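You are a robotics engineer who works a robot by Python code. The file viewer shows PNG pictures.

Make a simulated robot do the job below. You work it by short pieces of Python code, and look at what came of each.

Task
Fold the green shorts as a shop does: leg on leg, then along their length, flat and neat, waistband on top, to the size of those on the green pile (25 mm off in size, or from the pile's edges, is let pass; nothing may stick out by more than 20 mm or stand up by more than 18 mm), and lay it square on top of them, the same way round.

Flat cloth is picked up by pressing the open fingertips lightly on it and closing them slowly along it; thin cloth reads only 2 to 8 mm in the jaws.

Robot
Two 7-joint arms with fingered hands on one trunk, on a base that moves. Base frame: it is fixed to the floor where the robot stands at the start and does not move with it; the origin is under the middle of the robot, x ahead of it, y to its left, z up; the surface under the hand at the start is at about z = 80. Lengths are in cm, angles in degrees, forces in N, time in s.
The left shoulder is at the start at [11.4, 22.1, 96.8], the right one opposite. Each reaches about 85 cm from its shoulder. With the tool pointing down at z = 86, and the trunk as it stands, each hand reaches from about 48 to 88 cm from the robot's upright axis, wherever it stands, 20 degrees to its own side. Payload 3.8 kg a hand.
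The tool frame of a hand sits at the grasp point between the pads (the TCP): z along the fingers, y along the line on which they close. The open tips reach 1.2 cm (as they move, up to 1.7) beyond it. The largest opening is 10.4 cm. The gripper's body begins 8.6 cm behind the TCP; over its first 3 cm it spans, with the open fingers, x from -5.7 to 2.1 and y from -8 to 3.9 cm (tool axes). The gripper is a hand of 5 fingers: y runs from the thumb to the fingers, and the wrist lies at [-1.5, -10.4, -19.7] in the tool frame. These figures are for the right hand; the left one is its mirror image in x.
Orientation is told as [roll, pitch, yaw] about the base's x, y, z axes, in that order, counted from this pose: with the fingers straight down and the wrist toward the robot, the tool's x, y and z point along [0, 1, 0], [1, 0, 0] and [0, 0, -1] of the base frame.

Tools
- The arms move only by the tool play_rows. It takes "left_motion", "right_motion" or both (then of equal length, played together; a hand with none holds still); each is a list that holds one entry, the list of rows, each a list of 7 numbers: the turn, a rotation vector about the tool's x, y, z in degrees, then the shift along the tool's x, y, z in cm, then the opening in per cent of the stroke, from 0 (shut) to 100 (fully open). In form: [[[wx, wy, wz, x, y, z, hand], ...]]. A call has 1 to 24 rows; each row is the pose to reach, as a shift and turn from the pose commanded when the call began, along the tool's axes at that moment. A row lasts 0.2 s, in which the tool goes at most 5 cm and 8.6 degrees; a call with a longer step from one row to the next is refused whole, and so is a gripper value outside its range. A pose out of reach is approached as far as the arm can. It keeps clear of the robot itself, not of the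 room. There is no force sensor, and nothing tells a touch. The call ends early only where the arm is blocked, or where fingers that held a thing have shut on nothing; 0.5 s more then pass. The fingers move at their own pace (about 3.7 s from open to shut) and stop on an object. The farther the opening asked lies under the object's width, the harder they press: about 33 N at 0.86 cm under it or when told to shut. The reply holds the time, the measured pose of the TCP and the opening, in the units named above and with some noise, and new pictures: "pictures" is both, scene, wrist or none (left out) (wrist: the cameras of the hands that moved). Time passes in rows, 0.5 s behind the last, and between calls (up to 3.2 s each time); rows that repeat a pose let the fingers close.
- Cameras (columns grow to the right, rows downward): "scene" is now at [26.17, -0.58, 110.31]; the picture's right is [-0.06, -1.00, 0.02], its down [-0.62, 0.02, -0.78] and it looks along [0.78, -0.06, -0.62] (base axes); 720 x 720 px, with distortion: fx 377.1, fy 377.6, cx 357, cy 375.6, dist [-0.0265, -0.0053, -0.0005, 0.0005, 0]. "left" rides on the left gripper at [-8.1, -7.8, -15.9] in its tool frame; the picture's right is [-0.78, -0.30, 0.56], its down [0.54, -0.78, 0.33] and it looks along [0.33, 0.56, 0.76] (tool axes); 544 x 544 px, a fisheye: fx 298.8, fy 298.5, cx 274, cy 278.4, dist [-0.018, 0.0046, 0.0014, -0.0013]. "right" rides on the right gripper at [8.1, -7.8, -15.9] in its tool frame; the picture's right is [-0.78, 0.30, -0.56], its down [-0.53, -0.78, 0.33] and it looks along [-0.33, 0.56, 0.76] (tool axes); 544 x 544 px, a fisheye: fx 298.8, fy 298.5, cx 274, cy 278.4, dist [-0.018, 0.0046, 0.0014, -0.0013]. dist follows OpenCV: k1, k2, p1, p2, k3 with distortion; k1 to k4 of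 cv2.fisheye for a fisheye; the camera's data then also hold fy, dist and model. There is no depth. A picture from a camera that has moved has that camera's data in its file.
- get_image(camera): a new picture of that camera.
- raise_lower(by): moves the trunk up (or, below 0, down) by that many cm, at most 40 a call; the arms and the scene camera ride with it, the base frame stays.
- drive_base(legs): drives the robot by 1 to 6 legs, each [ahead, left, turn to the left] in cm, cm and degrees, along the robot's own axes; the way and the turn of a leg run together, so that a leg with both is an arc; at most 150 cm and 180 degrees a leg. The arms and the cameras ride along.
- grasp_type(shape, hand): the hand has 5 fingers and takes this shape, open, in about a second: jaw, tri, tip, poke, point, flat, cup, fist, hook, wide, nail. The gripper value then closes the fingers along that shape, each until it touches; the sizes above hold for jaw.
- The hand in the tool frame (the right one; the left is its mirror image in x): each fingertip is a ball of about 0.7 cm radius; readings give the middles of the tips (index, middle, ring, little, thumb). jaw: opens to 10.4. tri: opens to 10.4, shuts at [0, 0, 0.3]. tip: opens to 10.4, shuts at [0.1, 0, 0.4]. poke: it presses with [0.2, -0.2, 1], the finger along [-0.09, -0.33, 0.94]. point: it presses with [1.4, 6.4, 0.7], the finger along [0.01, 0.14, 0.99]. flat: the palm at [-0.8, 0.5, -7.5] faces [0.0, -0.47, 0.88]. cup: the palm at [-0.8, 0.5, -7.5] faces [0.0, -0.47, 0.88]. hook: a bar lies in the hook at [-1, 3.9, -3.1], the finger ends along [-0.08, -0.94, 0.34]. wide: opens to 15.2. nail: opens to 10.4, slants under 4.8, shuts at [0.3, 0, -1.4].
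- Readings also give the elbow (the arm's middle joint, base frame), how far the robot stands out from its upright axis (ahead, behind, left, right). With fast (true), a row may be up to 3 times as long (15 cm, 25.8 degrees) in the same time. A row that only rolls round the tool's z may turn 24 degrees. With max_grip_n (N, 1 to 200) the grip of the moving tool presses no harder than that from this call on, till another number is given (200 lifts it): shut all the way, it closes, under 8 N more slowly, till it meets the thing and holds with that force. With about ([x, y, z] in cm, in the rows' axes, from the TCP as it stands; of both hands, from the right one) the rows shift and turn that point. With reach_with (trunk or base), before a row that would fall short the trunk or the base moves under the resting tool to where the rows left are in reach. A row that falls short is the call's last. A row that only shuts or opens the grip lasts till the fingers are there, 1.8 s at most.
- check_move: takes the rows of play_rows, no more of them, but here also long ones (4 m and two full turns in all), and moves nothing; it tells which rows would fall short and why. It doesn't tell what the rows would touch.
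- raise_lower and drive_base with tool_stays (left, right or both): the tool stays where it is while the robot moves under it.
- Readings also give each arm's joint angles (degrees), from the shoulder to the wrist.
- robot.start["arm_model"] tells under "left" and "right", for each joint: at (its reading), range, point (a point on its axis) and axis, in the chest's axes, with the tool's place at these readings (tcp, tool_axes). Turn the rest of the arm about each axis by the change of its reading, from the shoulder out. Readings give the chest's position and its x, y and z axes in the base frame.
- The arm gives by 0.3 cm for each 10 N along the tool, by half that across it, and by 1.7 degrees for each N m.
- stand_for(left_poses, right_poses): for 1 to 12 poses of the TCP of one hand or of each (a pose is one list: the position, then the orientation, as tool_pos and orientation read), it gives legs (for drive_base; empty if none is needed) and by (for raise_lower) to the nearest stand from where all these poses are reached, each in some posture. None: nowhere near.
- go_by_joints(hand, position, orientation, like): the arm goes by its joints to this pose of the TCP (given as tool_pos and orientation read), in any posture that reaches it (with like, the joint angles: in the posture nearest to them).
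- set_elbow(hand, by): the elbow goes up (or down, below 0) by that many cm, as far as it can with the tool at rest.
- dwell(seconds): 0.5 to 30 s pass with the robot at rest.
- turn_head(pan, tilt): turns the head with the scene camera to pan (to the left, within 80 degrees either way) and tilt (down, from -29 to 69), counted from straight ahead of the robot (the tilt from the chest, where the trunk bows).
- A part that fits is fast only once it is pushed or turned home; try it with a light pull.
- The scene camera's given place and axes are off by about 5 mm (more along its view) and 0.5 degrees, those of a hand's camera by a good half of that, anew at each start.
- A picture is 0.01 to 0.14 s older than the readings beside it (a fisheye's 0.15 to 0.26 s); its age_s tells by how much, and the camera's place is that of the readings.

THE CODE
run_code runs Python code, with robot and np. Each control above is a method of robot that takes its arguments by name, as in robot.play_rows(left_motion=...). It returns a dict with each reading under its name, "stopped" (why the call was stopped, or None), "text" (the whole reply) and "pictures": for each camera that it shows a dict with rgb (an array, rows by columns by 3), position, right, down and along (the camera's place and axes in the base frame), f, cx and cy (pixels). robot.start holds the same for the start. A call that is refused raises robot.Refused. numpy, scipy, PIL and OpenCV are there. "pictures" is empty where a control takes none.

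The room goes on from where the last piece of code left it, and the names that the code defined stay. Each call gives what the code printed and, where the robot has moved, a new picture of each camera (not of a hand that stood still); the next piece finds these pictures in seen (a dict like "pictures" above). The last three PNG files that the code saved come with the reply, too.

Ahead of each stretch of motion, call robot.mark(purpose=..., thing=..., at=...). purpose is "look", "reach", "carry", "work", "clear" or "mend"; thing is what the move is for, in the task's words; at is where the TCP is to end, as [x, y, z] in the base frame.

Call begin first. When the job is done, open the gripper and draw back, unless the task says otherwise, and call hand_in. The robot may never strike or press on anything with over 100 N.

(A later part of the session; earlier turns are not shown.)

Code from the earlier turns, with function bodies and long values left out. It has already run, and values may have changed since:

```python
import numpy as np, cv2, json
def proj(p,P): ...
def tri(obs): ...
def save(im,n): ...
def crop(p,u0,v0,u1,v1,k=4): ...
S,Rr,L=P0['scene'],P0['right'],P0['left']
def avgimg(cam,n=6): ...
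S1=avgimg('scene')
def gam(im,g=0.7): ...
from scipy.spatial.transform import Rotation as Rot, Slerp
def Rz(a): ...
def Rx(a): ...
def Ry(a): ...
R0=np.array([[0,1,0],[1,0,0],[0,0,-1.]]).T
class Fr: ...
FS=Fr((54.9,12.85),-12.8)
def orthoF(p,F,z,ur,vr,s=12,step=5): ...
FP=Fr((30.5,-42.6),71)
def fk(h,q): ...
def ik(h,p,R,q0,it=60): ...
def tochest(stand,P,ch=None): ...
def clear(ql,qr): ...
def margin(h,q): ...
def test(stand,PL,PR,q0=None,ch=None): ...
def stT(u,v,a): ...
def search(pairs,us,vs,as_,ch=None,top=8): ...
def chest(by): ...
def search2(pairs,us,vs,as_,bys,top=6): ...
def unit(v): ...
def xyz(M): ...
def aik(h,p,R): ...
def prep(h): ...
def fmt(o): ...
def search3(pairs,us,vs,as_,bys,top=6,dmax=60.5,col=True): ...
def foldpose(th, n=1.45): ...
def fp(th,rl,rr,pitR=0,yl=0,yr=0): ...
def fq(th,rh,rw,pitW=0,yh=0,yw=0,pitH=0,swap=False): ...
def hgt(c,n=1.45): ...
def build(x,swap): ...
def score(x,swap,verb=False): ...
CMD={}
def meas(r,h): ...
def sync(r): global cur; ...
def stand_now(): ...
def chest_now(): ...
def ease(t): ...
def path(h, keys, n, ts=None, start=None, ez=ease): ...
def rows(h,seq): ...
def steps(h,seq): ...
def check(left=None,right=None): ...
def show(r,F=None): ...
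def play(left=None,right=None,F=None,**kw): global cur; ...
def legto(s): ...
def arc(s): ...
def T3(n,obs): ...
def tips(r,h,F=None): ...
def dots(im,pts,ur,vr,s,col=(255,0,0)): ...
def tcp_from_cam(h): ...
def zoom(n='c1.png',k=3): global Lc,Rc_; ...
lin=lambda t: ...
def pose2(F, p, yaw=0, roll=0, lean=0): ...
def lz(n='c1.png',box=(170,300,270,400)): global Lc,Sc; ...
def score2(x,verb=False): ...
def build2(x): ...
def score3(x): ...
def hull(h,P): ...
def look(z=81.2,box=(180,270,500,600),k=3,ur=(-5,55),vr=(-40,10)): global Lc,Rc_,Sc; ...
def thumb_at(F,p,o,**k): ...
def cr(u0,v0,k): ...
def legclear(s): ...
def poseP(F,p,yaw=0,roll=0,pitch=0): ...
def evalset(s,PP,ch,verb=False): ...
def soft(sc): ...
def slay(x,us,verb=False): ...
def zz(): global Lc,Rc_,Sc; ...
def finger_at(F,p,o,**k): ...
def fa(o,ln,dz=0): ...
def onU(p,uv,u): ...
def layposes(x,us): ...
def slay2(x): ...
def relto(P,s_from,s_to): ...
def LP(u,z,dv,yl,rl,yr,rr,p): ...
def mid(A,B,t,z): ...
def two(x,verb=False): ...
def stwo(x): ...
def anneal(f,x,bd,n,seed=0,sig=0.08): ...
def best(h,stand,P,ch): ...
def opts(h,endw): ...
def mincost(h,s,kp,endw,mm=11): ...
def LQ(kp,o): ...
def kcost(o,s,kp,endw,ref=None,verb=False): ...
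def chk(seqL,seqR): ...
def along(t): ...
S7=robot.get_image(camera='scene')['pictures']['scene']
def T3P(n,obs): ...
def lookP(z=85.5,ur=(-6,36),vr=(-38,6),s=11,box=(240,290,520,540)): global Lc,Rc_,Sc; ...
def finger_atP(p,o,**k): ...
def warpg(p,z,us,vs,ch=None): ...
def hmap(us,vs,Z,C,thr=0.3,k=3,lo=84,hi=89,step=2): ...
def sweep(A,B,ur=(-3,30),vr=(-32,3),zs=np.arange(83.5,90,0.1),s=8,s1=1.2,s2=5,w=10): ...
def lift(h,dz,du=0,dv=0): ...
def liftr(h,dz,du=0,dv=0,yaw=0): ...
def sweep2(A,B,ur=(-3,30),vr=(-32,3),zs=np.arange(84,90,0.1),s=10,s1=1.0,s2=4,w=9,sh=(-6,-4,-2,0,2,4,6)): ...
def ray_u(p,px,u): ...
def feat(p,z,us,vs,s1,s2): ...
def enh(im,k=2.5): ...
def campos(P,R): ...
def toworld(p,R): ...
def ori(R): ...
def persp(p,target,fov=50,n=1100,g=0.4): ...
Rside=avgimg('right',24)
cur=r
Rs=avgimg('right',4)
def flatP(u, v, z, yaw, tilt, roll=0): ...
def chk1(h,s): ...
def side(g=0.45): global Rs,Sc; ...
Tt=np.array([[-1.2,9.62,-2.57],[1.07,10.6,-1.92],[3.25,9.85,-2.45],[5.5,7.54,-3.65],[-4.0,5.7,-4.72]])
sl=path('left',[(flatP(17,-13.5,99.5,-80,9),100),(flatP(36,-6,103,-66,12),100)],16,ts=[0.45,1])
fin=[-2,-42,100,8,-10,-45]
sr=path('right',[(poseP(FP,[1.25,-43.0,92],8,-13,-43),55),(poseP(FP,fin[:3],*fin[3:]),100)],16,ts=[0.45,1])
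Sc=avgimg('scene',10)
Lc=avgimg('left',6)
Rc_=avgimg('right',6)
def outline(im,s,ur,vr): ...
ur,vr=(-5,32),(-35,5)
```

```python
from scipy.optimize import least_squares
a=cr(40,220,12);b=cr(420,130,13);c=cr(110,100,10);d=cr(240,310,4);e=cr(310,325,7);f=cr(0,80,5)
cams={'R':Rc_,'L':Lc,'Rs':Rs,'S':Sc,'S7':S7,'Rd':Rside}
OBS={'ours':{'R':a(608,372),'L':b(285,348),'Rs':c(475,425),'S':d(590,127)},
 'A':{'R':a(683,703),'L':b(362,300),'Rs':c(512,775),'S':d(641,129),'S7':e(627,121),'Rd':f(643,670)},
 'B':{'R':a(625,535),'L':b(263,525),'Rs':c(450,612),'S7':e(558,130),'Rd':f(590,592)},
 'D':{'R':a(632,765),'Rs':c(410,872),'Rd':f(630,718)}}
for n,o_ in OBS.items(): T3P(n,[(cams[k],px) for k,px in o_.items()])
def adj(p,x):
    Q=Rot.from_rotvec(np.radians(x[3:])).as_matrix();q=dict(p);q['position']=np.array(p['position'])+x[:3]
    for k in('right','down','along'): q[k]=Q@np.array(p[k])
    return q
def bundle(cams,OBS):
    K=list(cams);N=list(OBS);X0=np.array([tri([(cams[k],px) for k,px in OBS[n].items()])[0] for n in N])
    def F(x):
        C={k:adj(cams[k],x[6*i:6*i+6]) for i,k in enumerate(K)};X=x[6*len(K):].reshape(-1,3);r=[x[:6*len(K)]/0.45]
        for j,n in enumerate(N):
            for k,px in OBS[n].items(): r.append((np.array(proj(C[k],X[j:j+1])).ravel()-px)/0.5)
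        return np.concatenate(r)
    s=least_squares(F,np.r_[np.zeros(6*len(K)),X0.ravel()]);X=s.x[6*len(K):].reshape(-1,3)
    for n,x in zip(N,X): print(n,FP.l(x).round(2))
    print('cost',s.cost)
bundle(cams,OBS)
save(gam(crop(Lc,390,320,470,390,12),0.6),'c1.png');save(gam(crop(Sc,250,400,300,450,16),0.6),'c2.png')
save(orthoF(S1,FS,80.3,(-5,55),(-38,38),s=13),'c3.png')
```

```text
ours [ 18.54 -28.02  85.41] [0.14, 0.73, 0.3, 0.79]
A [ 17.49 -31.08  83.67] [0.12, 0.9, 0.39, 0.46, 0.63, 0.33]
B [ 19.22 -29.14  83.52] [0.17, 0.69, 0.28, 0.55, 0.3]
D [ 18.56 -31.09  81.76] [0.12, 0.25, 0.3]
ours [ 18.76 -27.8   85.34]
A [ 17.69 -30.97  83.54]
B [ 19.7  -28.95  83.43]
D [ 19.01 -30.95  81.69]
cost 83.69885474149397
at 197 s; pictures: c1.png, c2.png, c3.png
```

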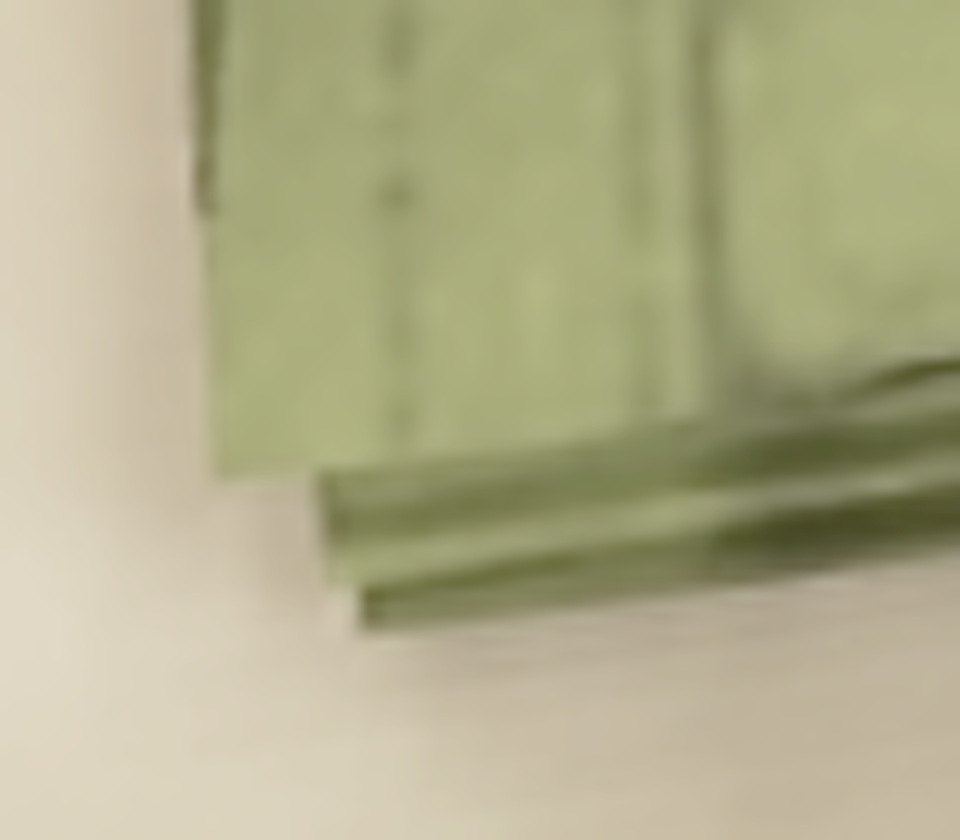

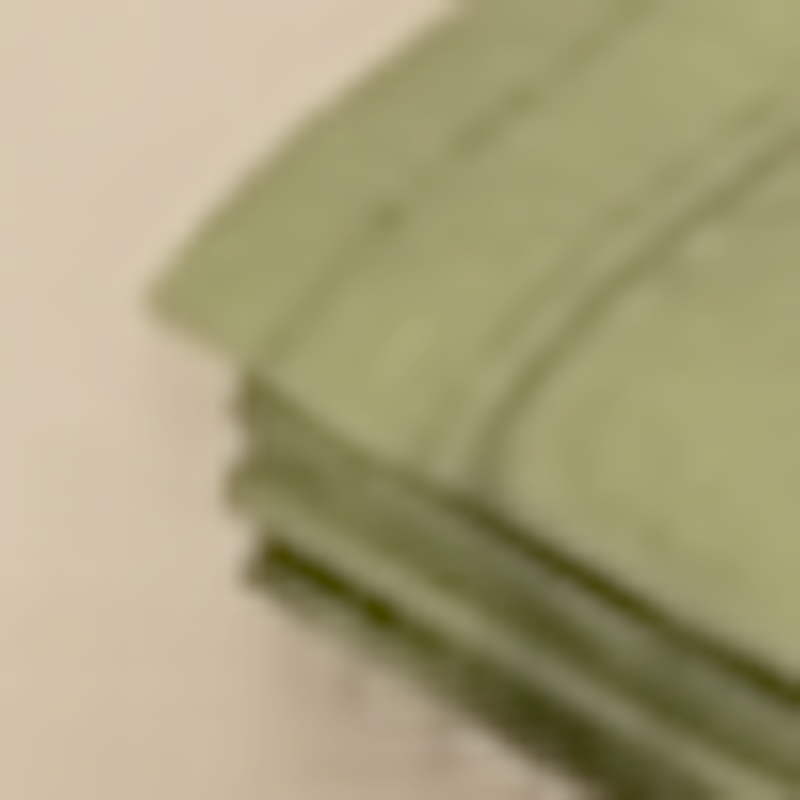

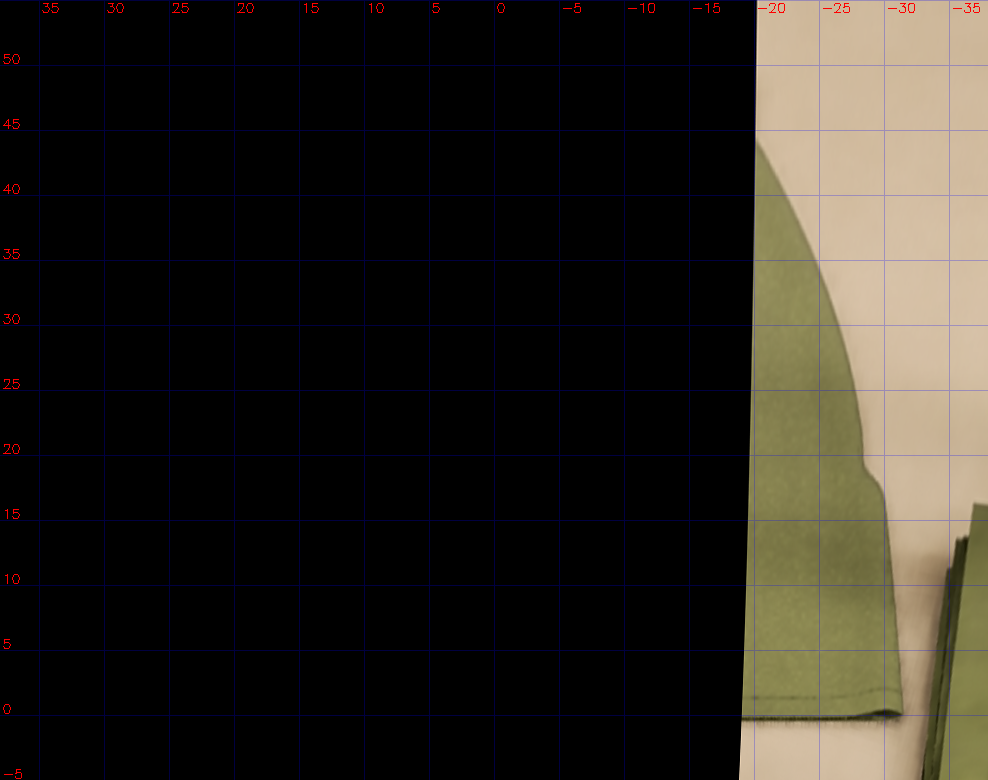

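```python
for n in ('S','S1','S2','S3','S4','S6','S7','S8'): print(n,FS.l(np.array(globals()[n]['position'])).round(0))
save(orthoF(S,FS,80.4,(-5,55),(-38,38),s=13),'c1.png')
save(np.hstack([orthoF(globals()[n],FS,80.8,(-5,55),(-38,8),s=10) for n in ('S2','S3','S4')]),'c2.png')
save(np.hstack([orthoF(globals()[n],FS,80.8,(-5,55),(-38,8),s=10) for n in ('S6','S7','S8')]),'c3.png')
```

```text
S [-25. -19. 110.]
S1 [-27. -27. 110.]
S2 [-30. -19. 105.]
S3 [-35. -19. 125.]
S4 [-20.  24. 125.]
S6 [-33. -20. 134.]
S7 [-35. -61. 134.]
S8 [-35. -61. 134.]
at 197 s; pictures: c1.png, c2.png, c3.png
```

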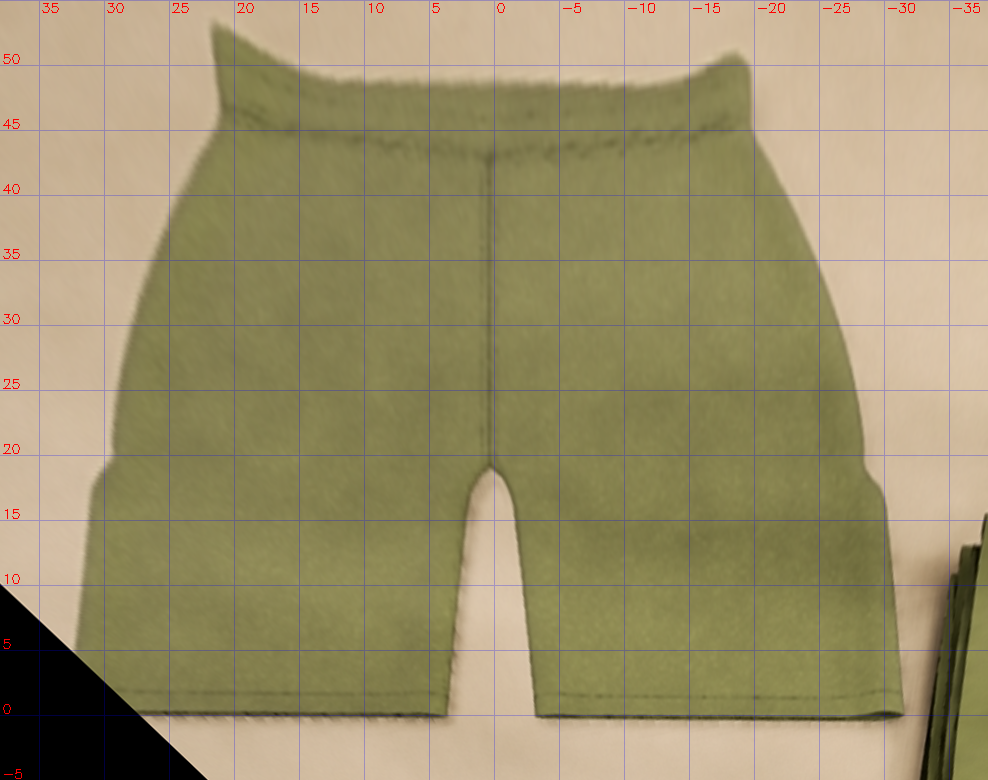

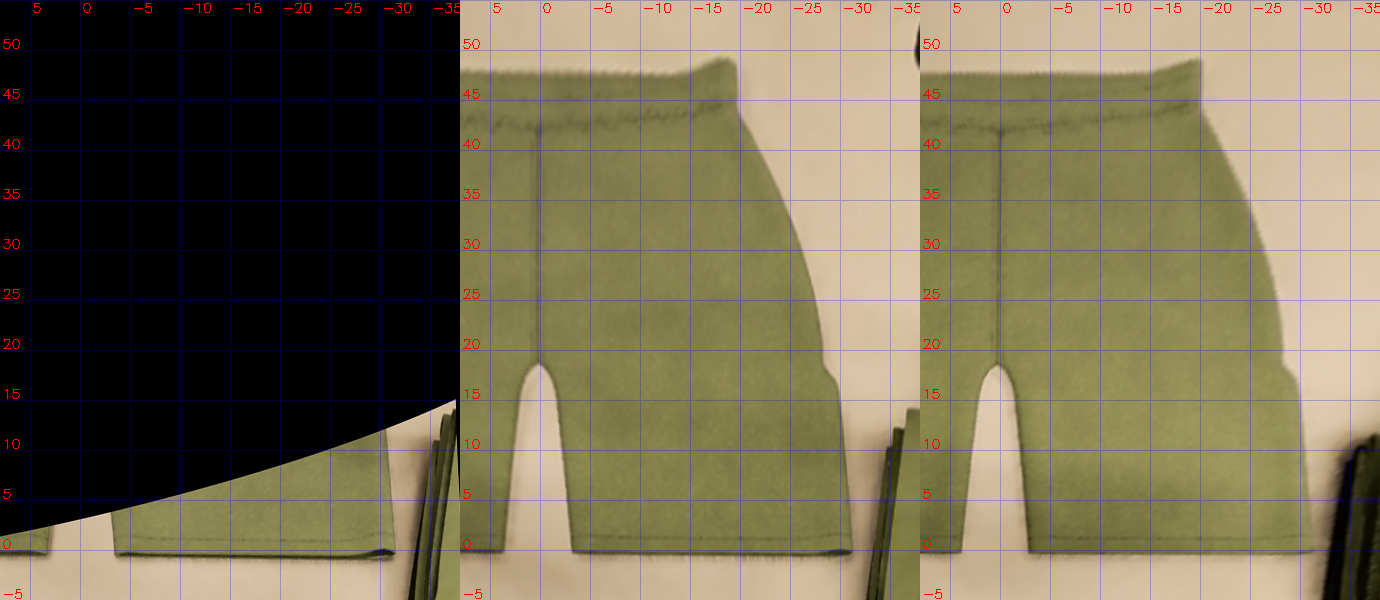

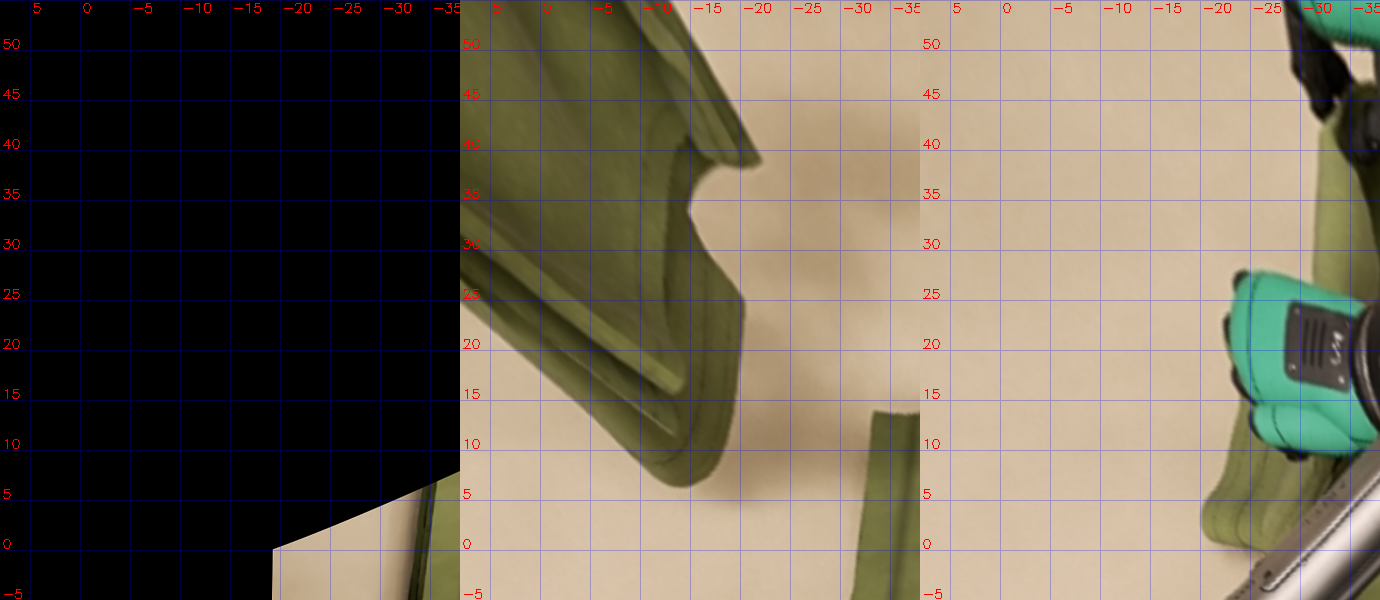

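```python
Lc=avgimg('left',16);Sc=avgimg('scene',24)
save(persp(Lc,[14,0,85],42,n=1200,g=0.45),'c1.png')
save(np.vstack([persp(Sc,[12,0,85],32,n=1300,g=0.45)[430:900],persp(S7,[12,0,85],32,n=1300,g=0.45)[430:900]]),'c2.png')
```

```text
at 197 s; pictures: c1.png, c2.png
```

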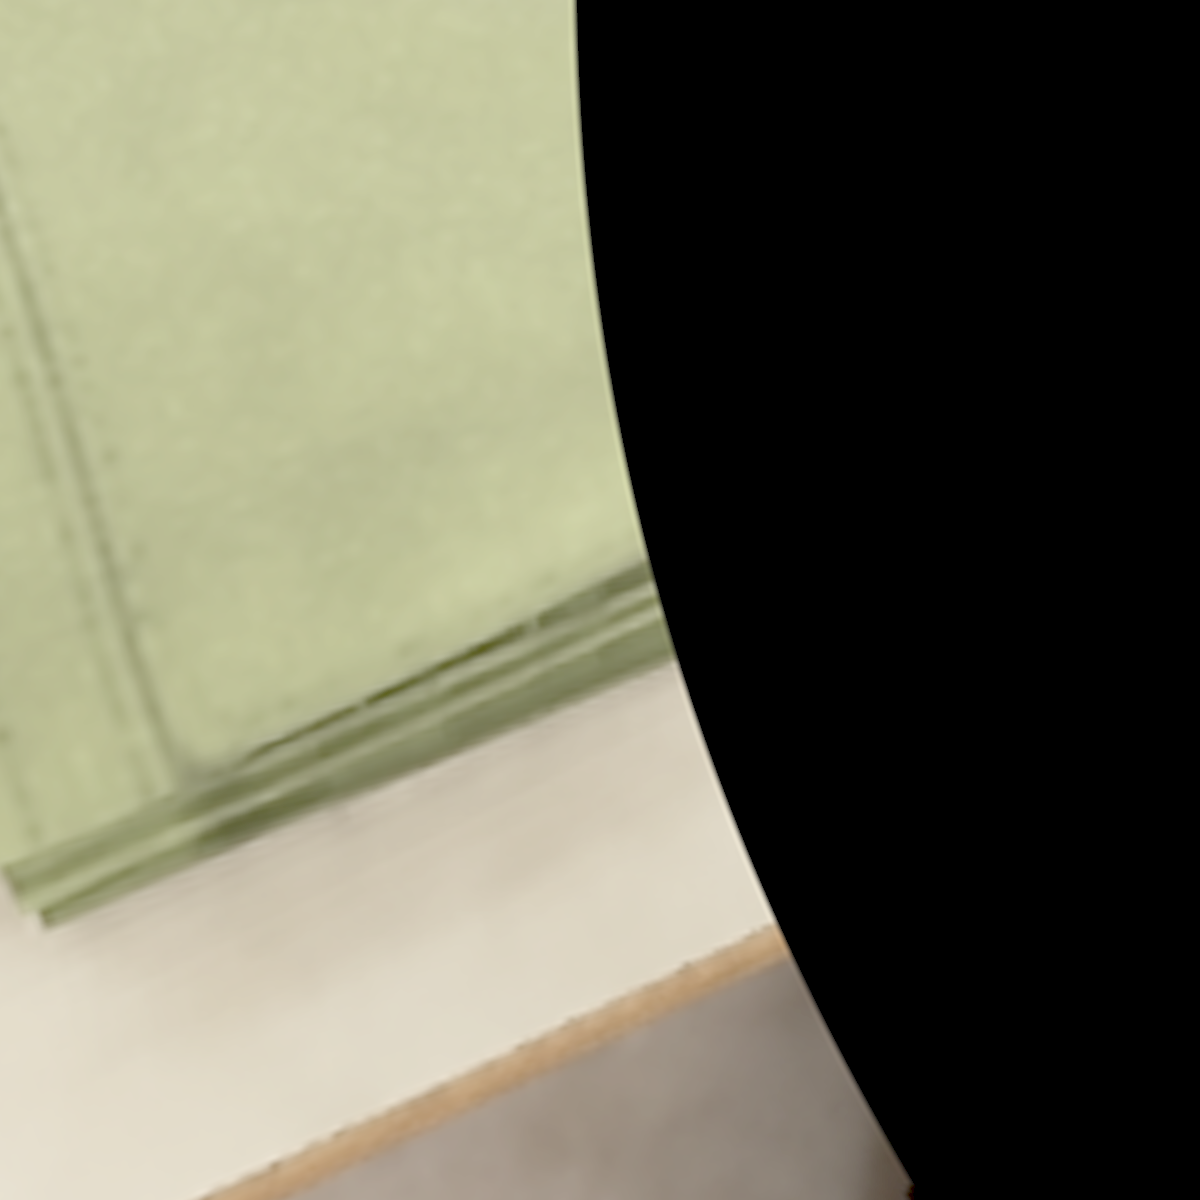

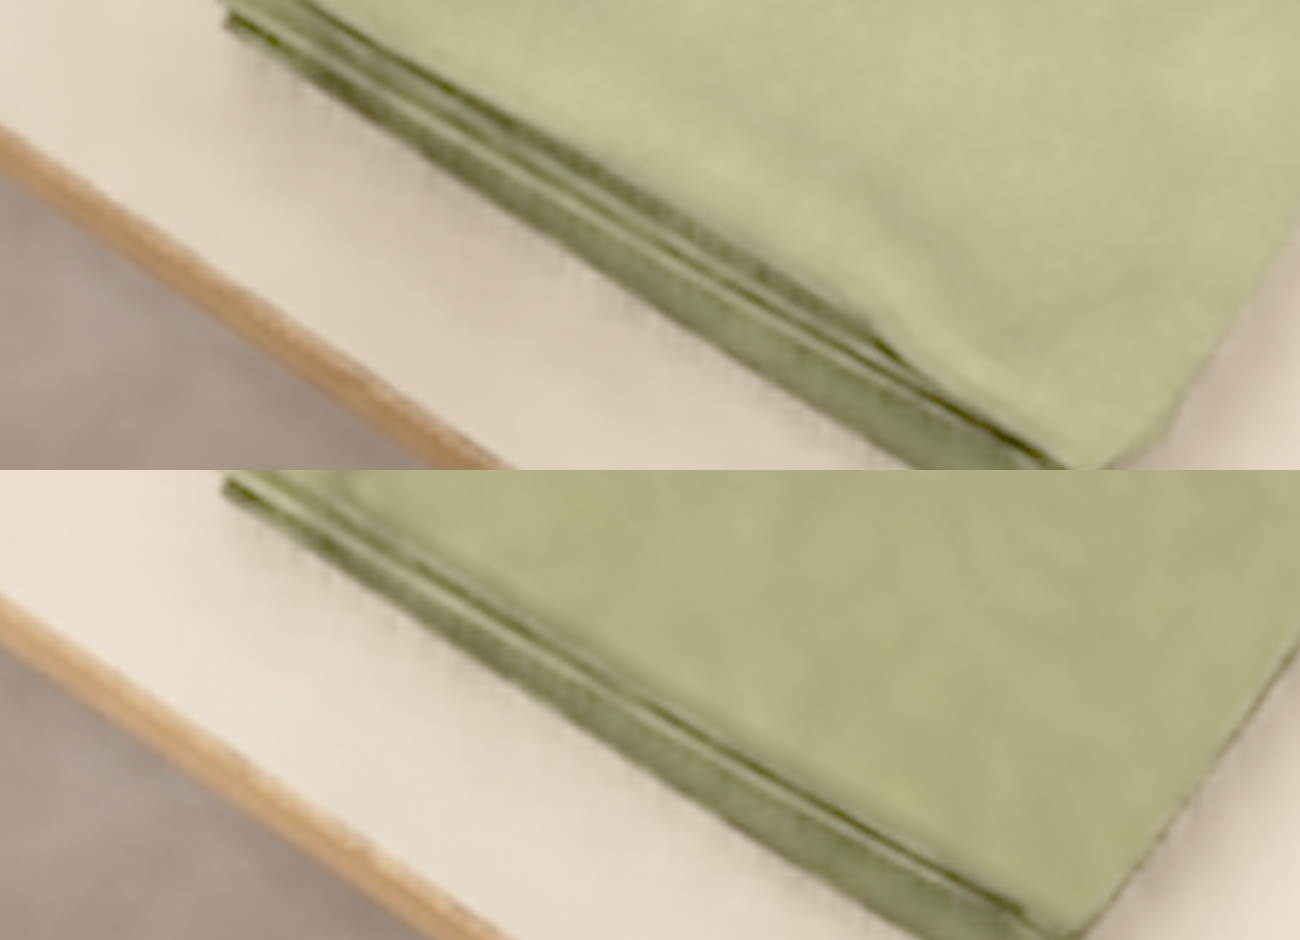

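```python
for n in ('L','Rr','L4','R4','L5','R5','L7','R7','L8','R8'): print(n,FS.l(np.array(globals()[n]['position'])).round(0))
ims=[cv2.resize(gam(globals()[n]['rgb'],0.7),(380,380)) for n in ('L4','R4','L5','R5','L7','R7','L8','R8')]
save(np.vstack([np.hstack(ims[:4]),np.hstack(ims[4:])]),'c1.png')
save(np.hstack([orthoF(q,FP,87.0,(-4,31),(-34,4),s=18) for q in (Sc,Rc_)]),'c2.png')
save(np.hstack([orthoF(q,FP,85.6,(-4,31),(-34,4),s=18) for q in (Sc,Rc_)]),'c3.png')
```

```text
L [-15.  -2. 121.]
Rr [ -3. -26. 117.]
L4 [  5.  17. 121.]
R4 [ -8.  -5. 117.]
L5 [ 32.  14. 101.]
R5 [ -3.  38. 101.]
L7 [  2. -39. 123.]
R7 [  7. -37. 118.]
L8 [  0. -56. 110.]
R8 [  9. -56.  99.]
at 197 s; pictures: c1.png, c2.png, c3.png
```

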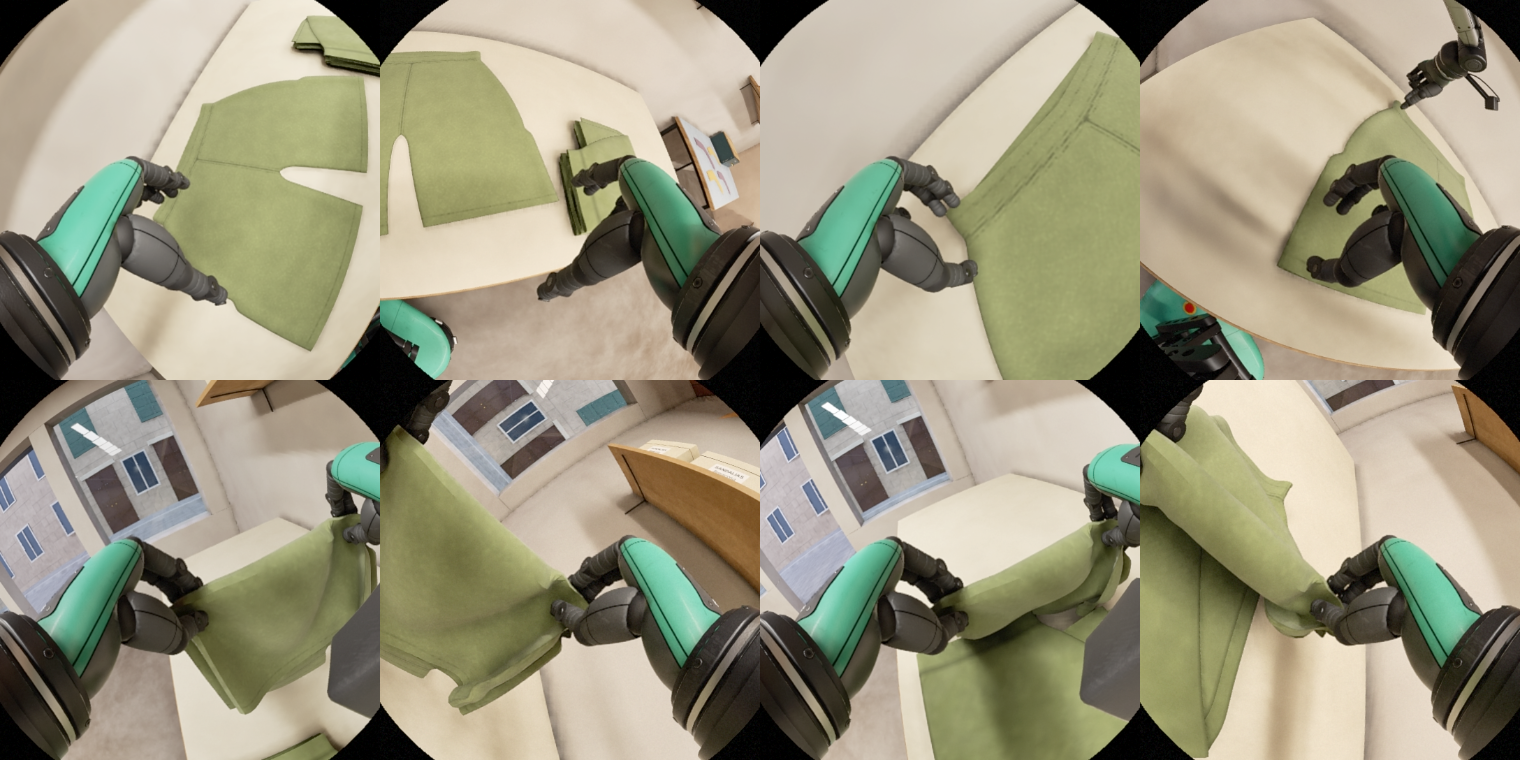

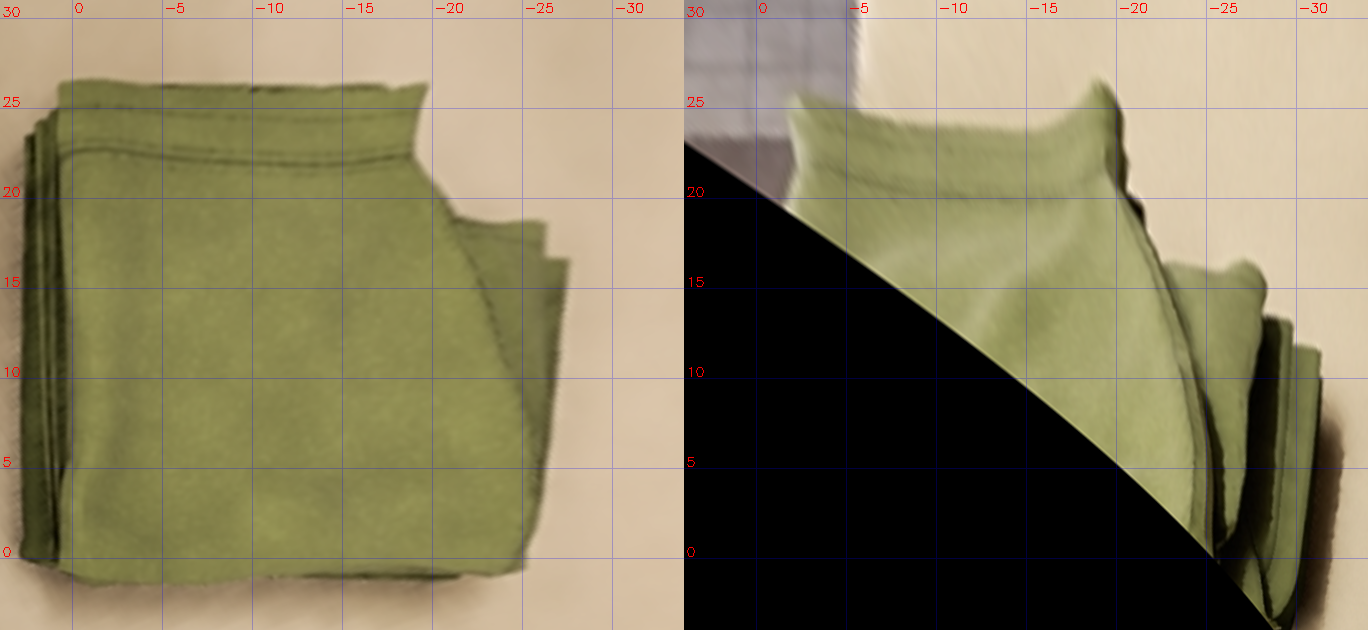

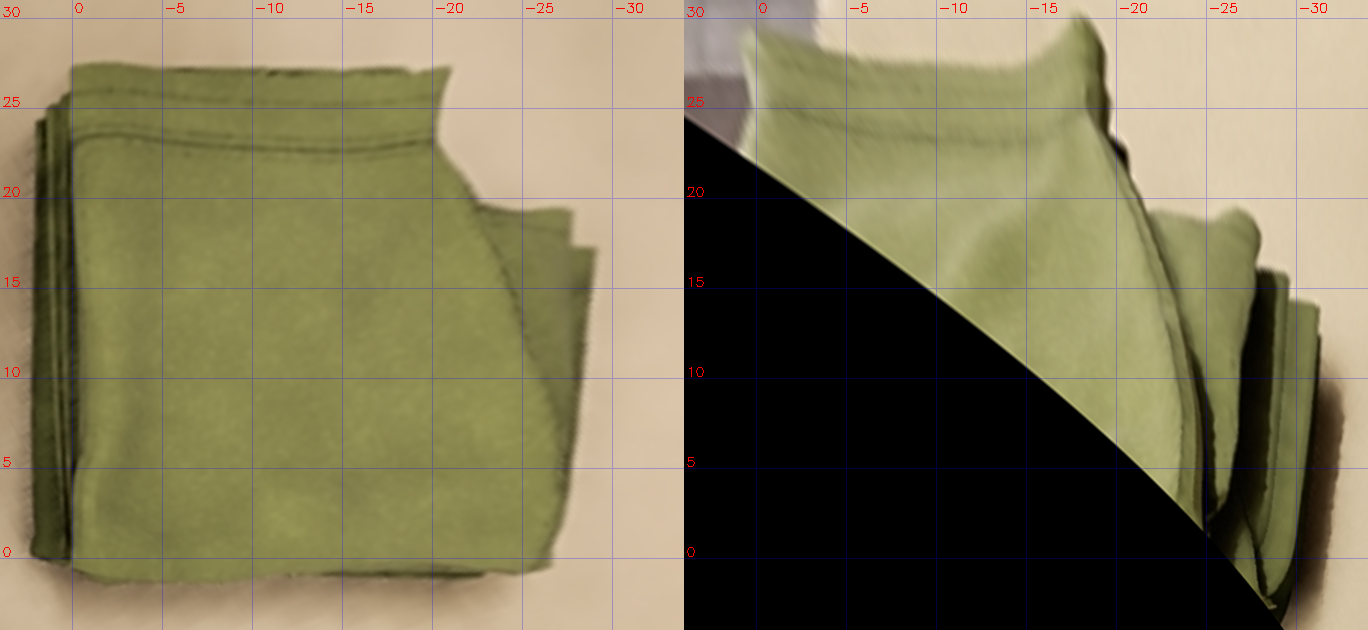

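```python
st=stand_now();ch=chest_now();print(cur['right_fingertips'])
TR=np.array(cur['right_fingertips'])
def dragP(u,v,z,yaw,roll,pitch=0):
    # thumb tip centre at (u,v,z)
    R=FP.R@Rz(yaw)@Ry(pitch)@Rx(roll)@R0
    return FP.w([u,v,z])-R@TR[4],R
seeds={'J6>0':[100,68,-121,103,-107,29,-159],'J6<0':[97,60,-135,60,-158,-45,-110]}
for nm,sd in seeds.items():
    for yaw in (-5,-10,-15):
        out=[]
        for roll in (-30,-20,-10,0,10,20,30):
            mm=[];q=sd
            for v in (-23.5,-26.2):
                q,e=ik('right',*tochest(st,dragP(2.8,v,86.3,yaw,roll),ch),q)[:2];mm.append((round(float(e),1),round(margin('right',q))))
            out.append((roll,mm,round(q[5])))
        print(nm,yaw,out)
```

```text
[[0.85, 5.85, 0.32], [-0.87, 5.81, 0.42], [-2.51, -0.73, -5.49], [-3.57, -0.84, -6.15], [-0.02, -6.02, 0.12]]
J6>0 -5 [(-30, [(0.0, 11), (0.0, 14)], 38), (-20, [(0.0, 13), (0.0, 7)], 32), (-10, [(0.0, 3), (0.7, 3)], 18), (0, [(18.3, 3), (18.2, 3)], 8), (10, [(6.1, 3), (19.4, 3)], 9), (20, [(6.7, 3), (7.9, 3)], 23), (30, [(8.7, 3), (9.6, 3)], 39)]
J6>0 -10 [(-30, [(0.0, 9), (0.0, 13)], 43), (-20, [(0.0, 19), (0.0, 14)], 35), (-10, [(0.0, 6), (0.0, 3)], 24), (0, [(1.2, 3), (10.0, 3)], 13), (10, [(3.5, 3), (4.4, 3)], 19), (20, [(5.6, 3), (6.6, 3)], 28), (30, [(7.6, 3), (8.5, 3)], 38)]
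J6>0 -15 [(-30, [(0.0, 9), (0.0, 12)], 47), (-20, [(0.0, 23), (0.0, 20)], 39), (-10, [(0.0, 14), (0.0, 7)], 33), (0, [(0.3, 3), (1.9, 3)], 17), (10, [(2.5, 3), (3.4, 3)], 22), (20, [(4.6, 3), (5.5, 3)], 30), (30, [(6.4, 3), (7.4, 3)], 38)]
J6<0 -5 [(-30, [(0.0, 11), (0.0, 14)], 38), (-20, [(0.0, 13), (0.0, 7)], 31), (-10, [(0.0, 3), (0.7, 3)], 18), (0, [(5.3, 3), (8.1, 3)], -6), (10, [(5.9, 3), (5.8, 3)], -25), (20, [(5.4, 3), (5.0, 3)], -51), (30, [(3.9, 3), (3.1, 3)], -69)]
J6<0 -10 [(-30, [(0.0, 9), (0.0, 13)], 43), (-20, [(0.0, 20), (0.0, 14)], 35), (-10, [(0.0, 7), (0.0, 3)], 24), (0, [(2.2, 3), (7.1, 3)], 15), (10, [(5.5, 3), (5.5, 3)], -19), (20, [(5.1, 3), (4.8, 3)], -43), (30, [(3.7, 3), (3.1, 3)], -61)]
J6<0 -15 [(-30, [(0.0, 9), (0.0, 12)], 47), (-20, [(0.0, 23), (0.0, 20)], 39), (-10, [(0.0, 15), (0.0, 7)], 33), (0, [(3.4, 3), (1.9, 3)], 17), (10, [(8.0, 3), (5.2, 3)], -13), (20, [(4.9, 3), (4.6, 3)], -36), (30, [(3.5, 3), (3.0, 3)], -53)]
at 197 s; pictures: none, as the robot has not moved
```

```python
YR,RR=-10,-20
PH=dragP(3.0,-22.3,92.0,YR,RR)
q0=np.array(cur['right_joint angles']);qt,e=ik('right',*tochest(st,PH,ch),[100,72,-115,105,-105,40,-152])[:2];print(qt.round(),e)
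for t in np.linspace(0,1,9):
    pw,Rw=toworld(*fk('right',q0+(qt-q0)*t)[:2]);print(round(t,2),FP.l(pw).round(1),'lowest tip',FP.l(pw+TR@Rw.T)[:,2].min().round(1))
P,R=dragP(3.0,-23.3,86.4,YR,RR);print(FP.l(P+TR@R.T).round(1).tolist(),campos(P,R))
for yaw,tilt in ((-95,12),(-110,12),(-100,22),(-110,22),(-95,32)):
    PL=flatP(4.2,-2.9,86.5,yaw,tilt)
    sl=path('left',[(flatP(15,-3.5,97,(yaw-66)/2-6,(tilt+12)/2),100),(flatP(4.5,-2.9,90.5,yaw,tilt),100),(PL,100)],20,ts=[0.4,0.75,1])
    q=np.array(cur['left_joint angles']);mm=[]
    for s_ in sl: q,e,pts=ik('left',*tochest(st,s_[:2],ch),q);mm.append(margin('left',q))
    qr=ik('right',*tochest(st,(P,R),ch),qt)[0]
    print(yaw,tilt,chk1('left',sl),q.round(),round(min(mm)),np.round(clear(q,qr)),FP.l(PL[0]+Tt@PL[1].T).round(1).tolist(),'cam',FP.l(PL[0]+PL[1]@[-8.1,-7.8,-15.9]).round())
```

```text
[  91.   73. -103.  114. -131.   46. -157.] 3.2131089212353286e-05
0.0 [ -1.9 -41.9 100.1] lowest tip 95.9
0.12 [  2.  -42.3  99.6] lowest tip 95.5
0.25 [  5.2 -41.9  98.9] lowest tip 94.9
0.38 [  7.9 -40.6  97.9] lowest tip 94.1
0.5 [  9.8 -38.5  96.6] lowest tip 93.3
0.62 [ 10.9 -35.6  95.2] lowest tip 92.5
0.75 [ 11.2 -32.   93.9] lowest tip 91.9
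0.88 [ 10.6 -27.8  92.8] lowest tip 91.7
1.0 [  8.9 -23.3  92.1] lowest tip 91.5
[[14.8, -24.6, 85.9], [14.5, -26.2, 86.4], [8.1, -24.6, 92.5], [7.9, -25.4, 93.5], [3.0, -23.3, 86.4]] [  3.5 -10.1  98.7]
-95 12 ['every row is in reach'] [ 24.  33. -74. 124.   4. -48.  31.] 11 [15.  3.] [[2.0, -1.6, 86.9], [4.2, -2.9, 86.5], [6.4, -2.2, 86.8], [8.9, 0.1, 87.3], [-0.4, 3.0, 87.8]] cam [-3. 19. 95.]
-110 12 ['every row is in reach'] [ 33.  37. -73. 119.  34. -38.   6.] 13 [15.  6.] [[2.5, -1.1, 86.9], [4.2, -2.9, 86.5], [6.5, -2.8, 86.8], [9.5, -1.2, 87.3], [1.3, 4.0, 87.8]] cam [ 3. 20. 95.]
-100 22 ['every row is in reach'] [ 39.  32. -78. 125.  22. -59.  27.] 12 [14.  4.] [[2.1, -1.5, 87.0], [4.2, -2.9, 86.5], [6.5, -2.5, 86.9], [9.1, -0.5, 87.9], [0.1, 3.1, 88.8]] cam [-1. 18. 98.]
-110 22 ['every row is in reach'] [ 42.  34. -76. 121.  37. -53.  11.] 14 [14.  6.] [[2.4, -1.1, 87.0], [4.2, -2.9, 86.5], [6.5, -2.9, 86.9], [9.5, -1.4, 87.9], [1.2, 3.7, 88.8]] cam [ 2. 19. 98.]
-95 32 ['every row is in reach'] [ 55.  26. -87. 124.  31. -72.  42.] 12 [12.  5.] [[2.0, -1.8, 87.2], [4.2, -2.9, 86.5], [6.4, -2.4, 87.1], [8.9, -0.4, 88.4], [-0.4, 2.2, 89.6]] cam [ -3.  15. 102.]
at 197 s; pictures: scene
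```

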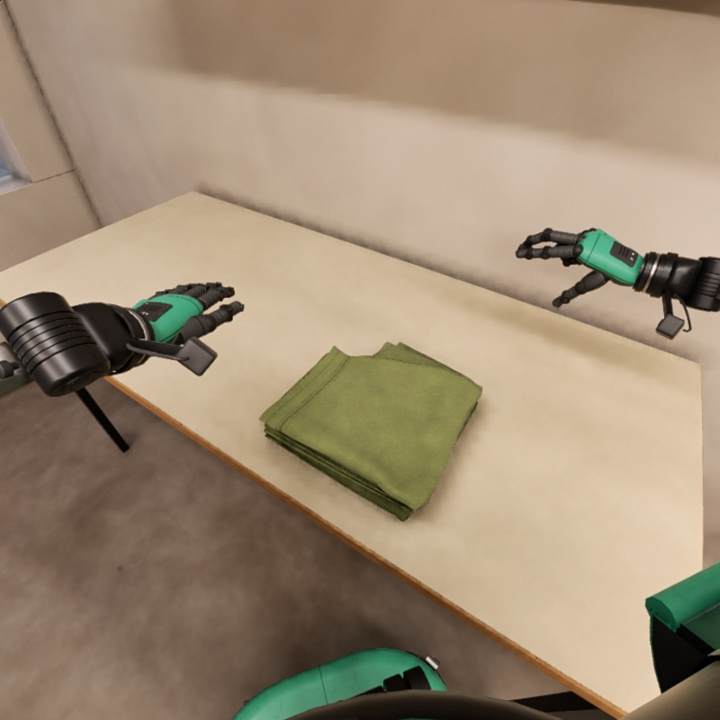

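```python
YR,RR=-11.5,-20
PH=dragP(3.0,-22.6,92.0,YR,RR)
qt,e=ik('right',*tochest(st,PH,ch),[100,72,-115,105,-105,40,-152])[:2];print(qt.round(),round(e,3))
robot.mark(purpose='mend',thing='far side of the green shorts, lying 3 cm short of the pile edge',at=list(map(float,PH[0])))
r=robot.go_by_joints(hand='right',position=list(map(float,PH[0])),orientation=list(map(float,ori(PH[1]))),like=list(map(float,qt)))
cl=CMD['left'];sync(r);CMD['left']=cl;show(r,FP)
PL=flatP(4.2,-3.1,85.4,-110,15);PR=dragP(3.0,-23.3,86.2,YR,RR)
sl=path('left',[(flatP(15,-3.5,96,-94,13),100),(flatP(4.5,-3.1,90.0,-110,14),100),(PL,100)],19,ts=[0.38,0.72,1])
sr=path('right',[(dragP(3.0,-23.2,89.5,YR,RR),100),(PR,100)],19,ts=[0.7,1])
check(sl,sr)
sd=path('right',[(dragP(3.0,-25.6,86.2,YR,RR),100)],8,start=(PR,100))
print(chk1('right',sr+sd[1::2]))
Rc_=avgimg('right',4);save(gam(crop(Rc_,100,150,400,450,4),0.6),'c1.png')
```

```text
[  91.   73. -102.  113. -131.   46. -156.] 0.0
t 199.8 stopped None base [-4.27, -43.2, 31.4] chest [-4.78, -43.42, 121.31]
left F [31.03  2.39 98.28] err [-0.06  0.    0.05] rot err [-0.  -0.  -0.2] w 9.58 q [68.5, 46.3, -73.2, 116.7, 34.9, -56.8, 50.4]
right F [  8.9  -23.69  92.11] err [0. 0. 0.] rot err [0. 0. 0.] w 10.18 q [88.4, 73.4, -99.9, 113.7, -132.1, 46.8, -156.2]
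steps {'left': (np.float64(2.7), 4.3), 'right': (np.float64(0.6), 0.0)}
every row is in reach
left fingertips at the last pose, as now bent (base frame): [[32.5, -40.8, 85.8], [34.8, -39.7, 85.4], [35.4, -37.4, 85.7], [35.0, -34.2, 86.4], [27.3, -40.2, 87.0]]
right fingertips at the last pose, as now bent (base frame): [[58.8, -36.8, 85.7], [60.4, -37.5, 86.2], [56.6, -43.0, 92.3], [57.2, -43.5, 93.4], [53.5, -47.3, 86.2]]
model m/d/e 15/19/20 15/19/19 15/19/18 15/18/16 15/17/14 15/16/12 14/16/10 14/15/9 15/14/8 16/14/7 16/14/6 16/14/6 17/14/5 17/14/5 18/14/5 19/14/6 19/14/6 20/14/6 20/14/6
['every row is in reach']
at 200 s; pictures: scene, right, c1.png
```

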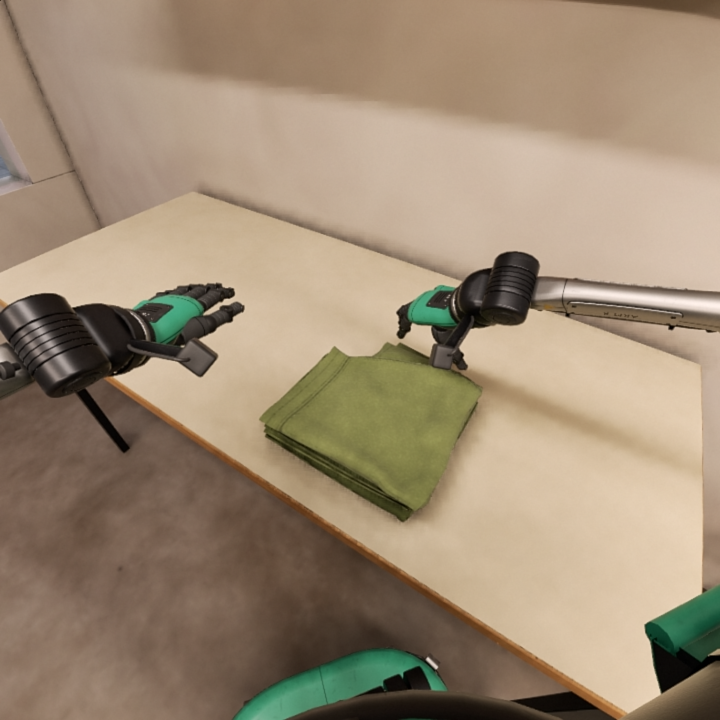

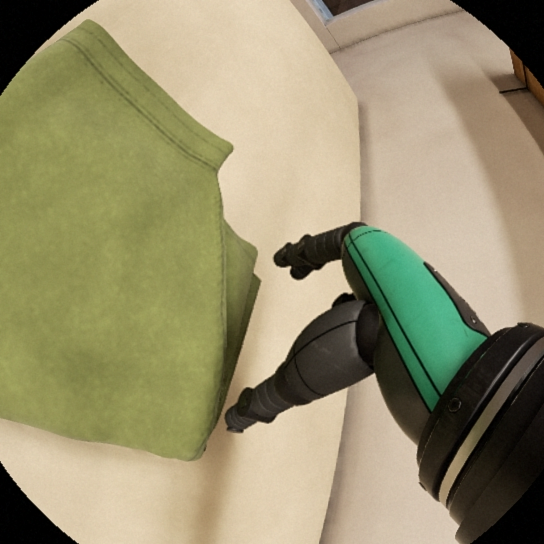

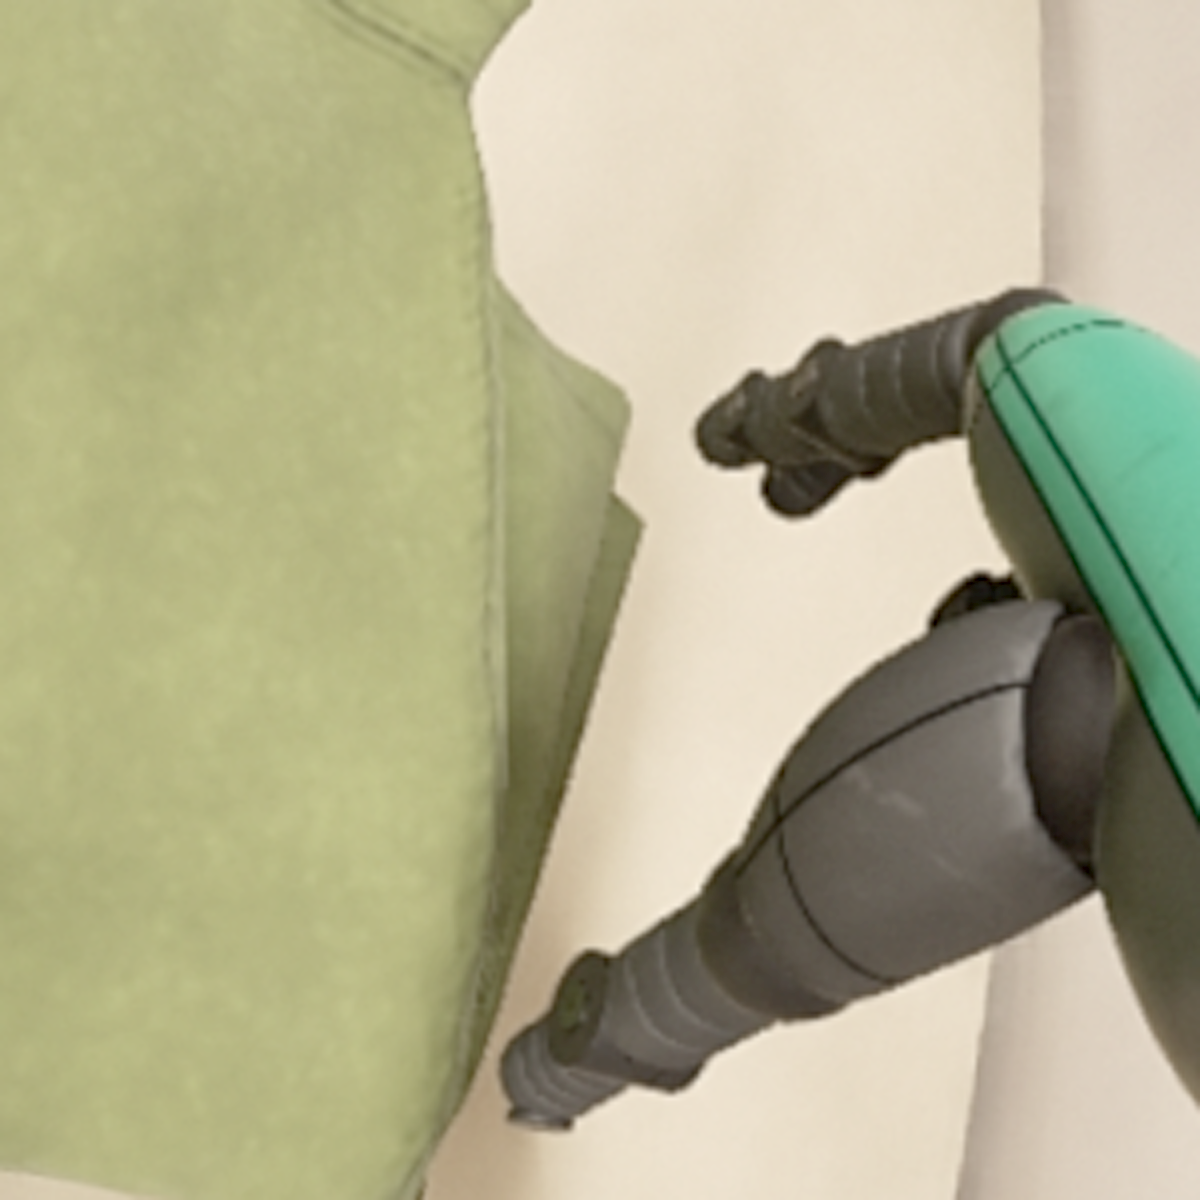

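```python
robot.mark(purpose='mend',thing='hold the near edge and the far side of the green shorts',at=list(map(float,PR[0])))
r=play(sl,sr,F=FP,pictures='none')
print(tips(cur,'left',FP));print(tips(cur,'right',FP))
Sc=avgimg('scene',4);Lc=avgimg('left',4);Rc_=avgimg('right',4);Sb,Lb,Rb=Sc,Lc,Rc_
save(gam(crop(Rc_,100,150,400,480,4),0.6),'c1.png');save(gam(crop(Sc,240,290,520,540,4),0.65),'c2.png');save(persp(Lc,[6,-2,86],50,g=0.5),'c3.png')
```

```text
t 204.0 stopped None base [-4.27, -43.2, 31.4] chest [-4.91, -43.42, 121.31]
left F [ 6.55  6.49 81.59] err [-0.02 -0.08  0.45] rot err [-1.4  0.3  0.1] w 0.0 q [54.4, 38.3, -93.7, 118.9, 26.7, -33.0, 27.5]
right F [  8.93 -24.37  86.52] err [0.02 0.07 0.21] rot err [-0.2 -0.1  0.3] w 9.99 q [81.9, 70.1, -101.5, 107.9, -139.4, 40.3, -152.0]
["left joints allow a turn about the tool's z of: [20.0, -130.0]", "right joints allow a turn about the tool's z of: [350.0, -10.0]"]
[[ 2.35 -1.31 86.51]
 [ 4.2  -3.26 86.57]
 [ 6.59 -2.99 86.49]
 [ 9.55 -1.48 87.05]
 [ 1.37  3.86 87.54]]
[[ 14.8  -24.91  85.94]
 [ 14.44 -26.44  86.44]
 [  8.11 -24.68  92.54]
 [  7.86 -25.41  93.52]
 [  3.03 -23.4   86.48]]
at 204 s; pictures: scene, right, left, c1.png, c2.png, c3.png
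```

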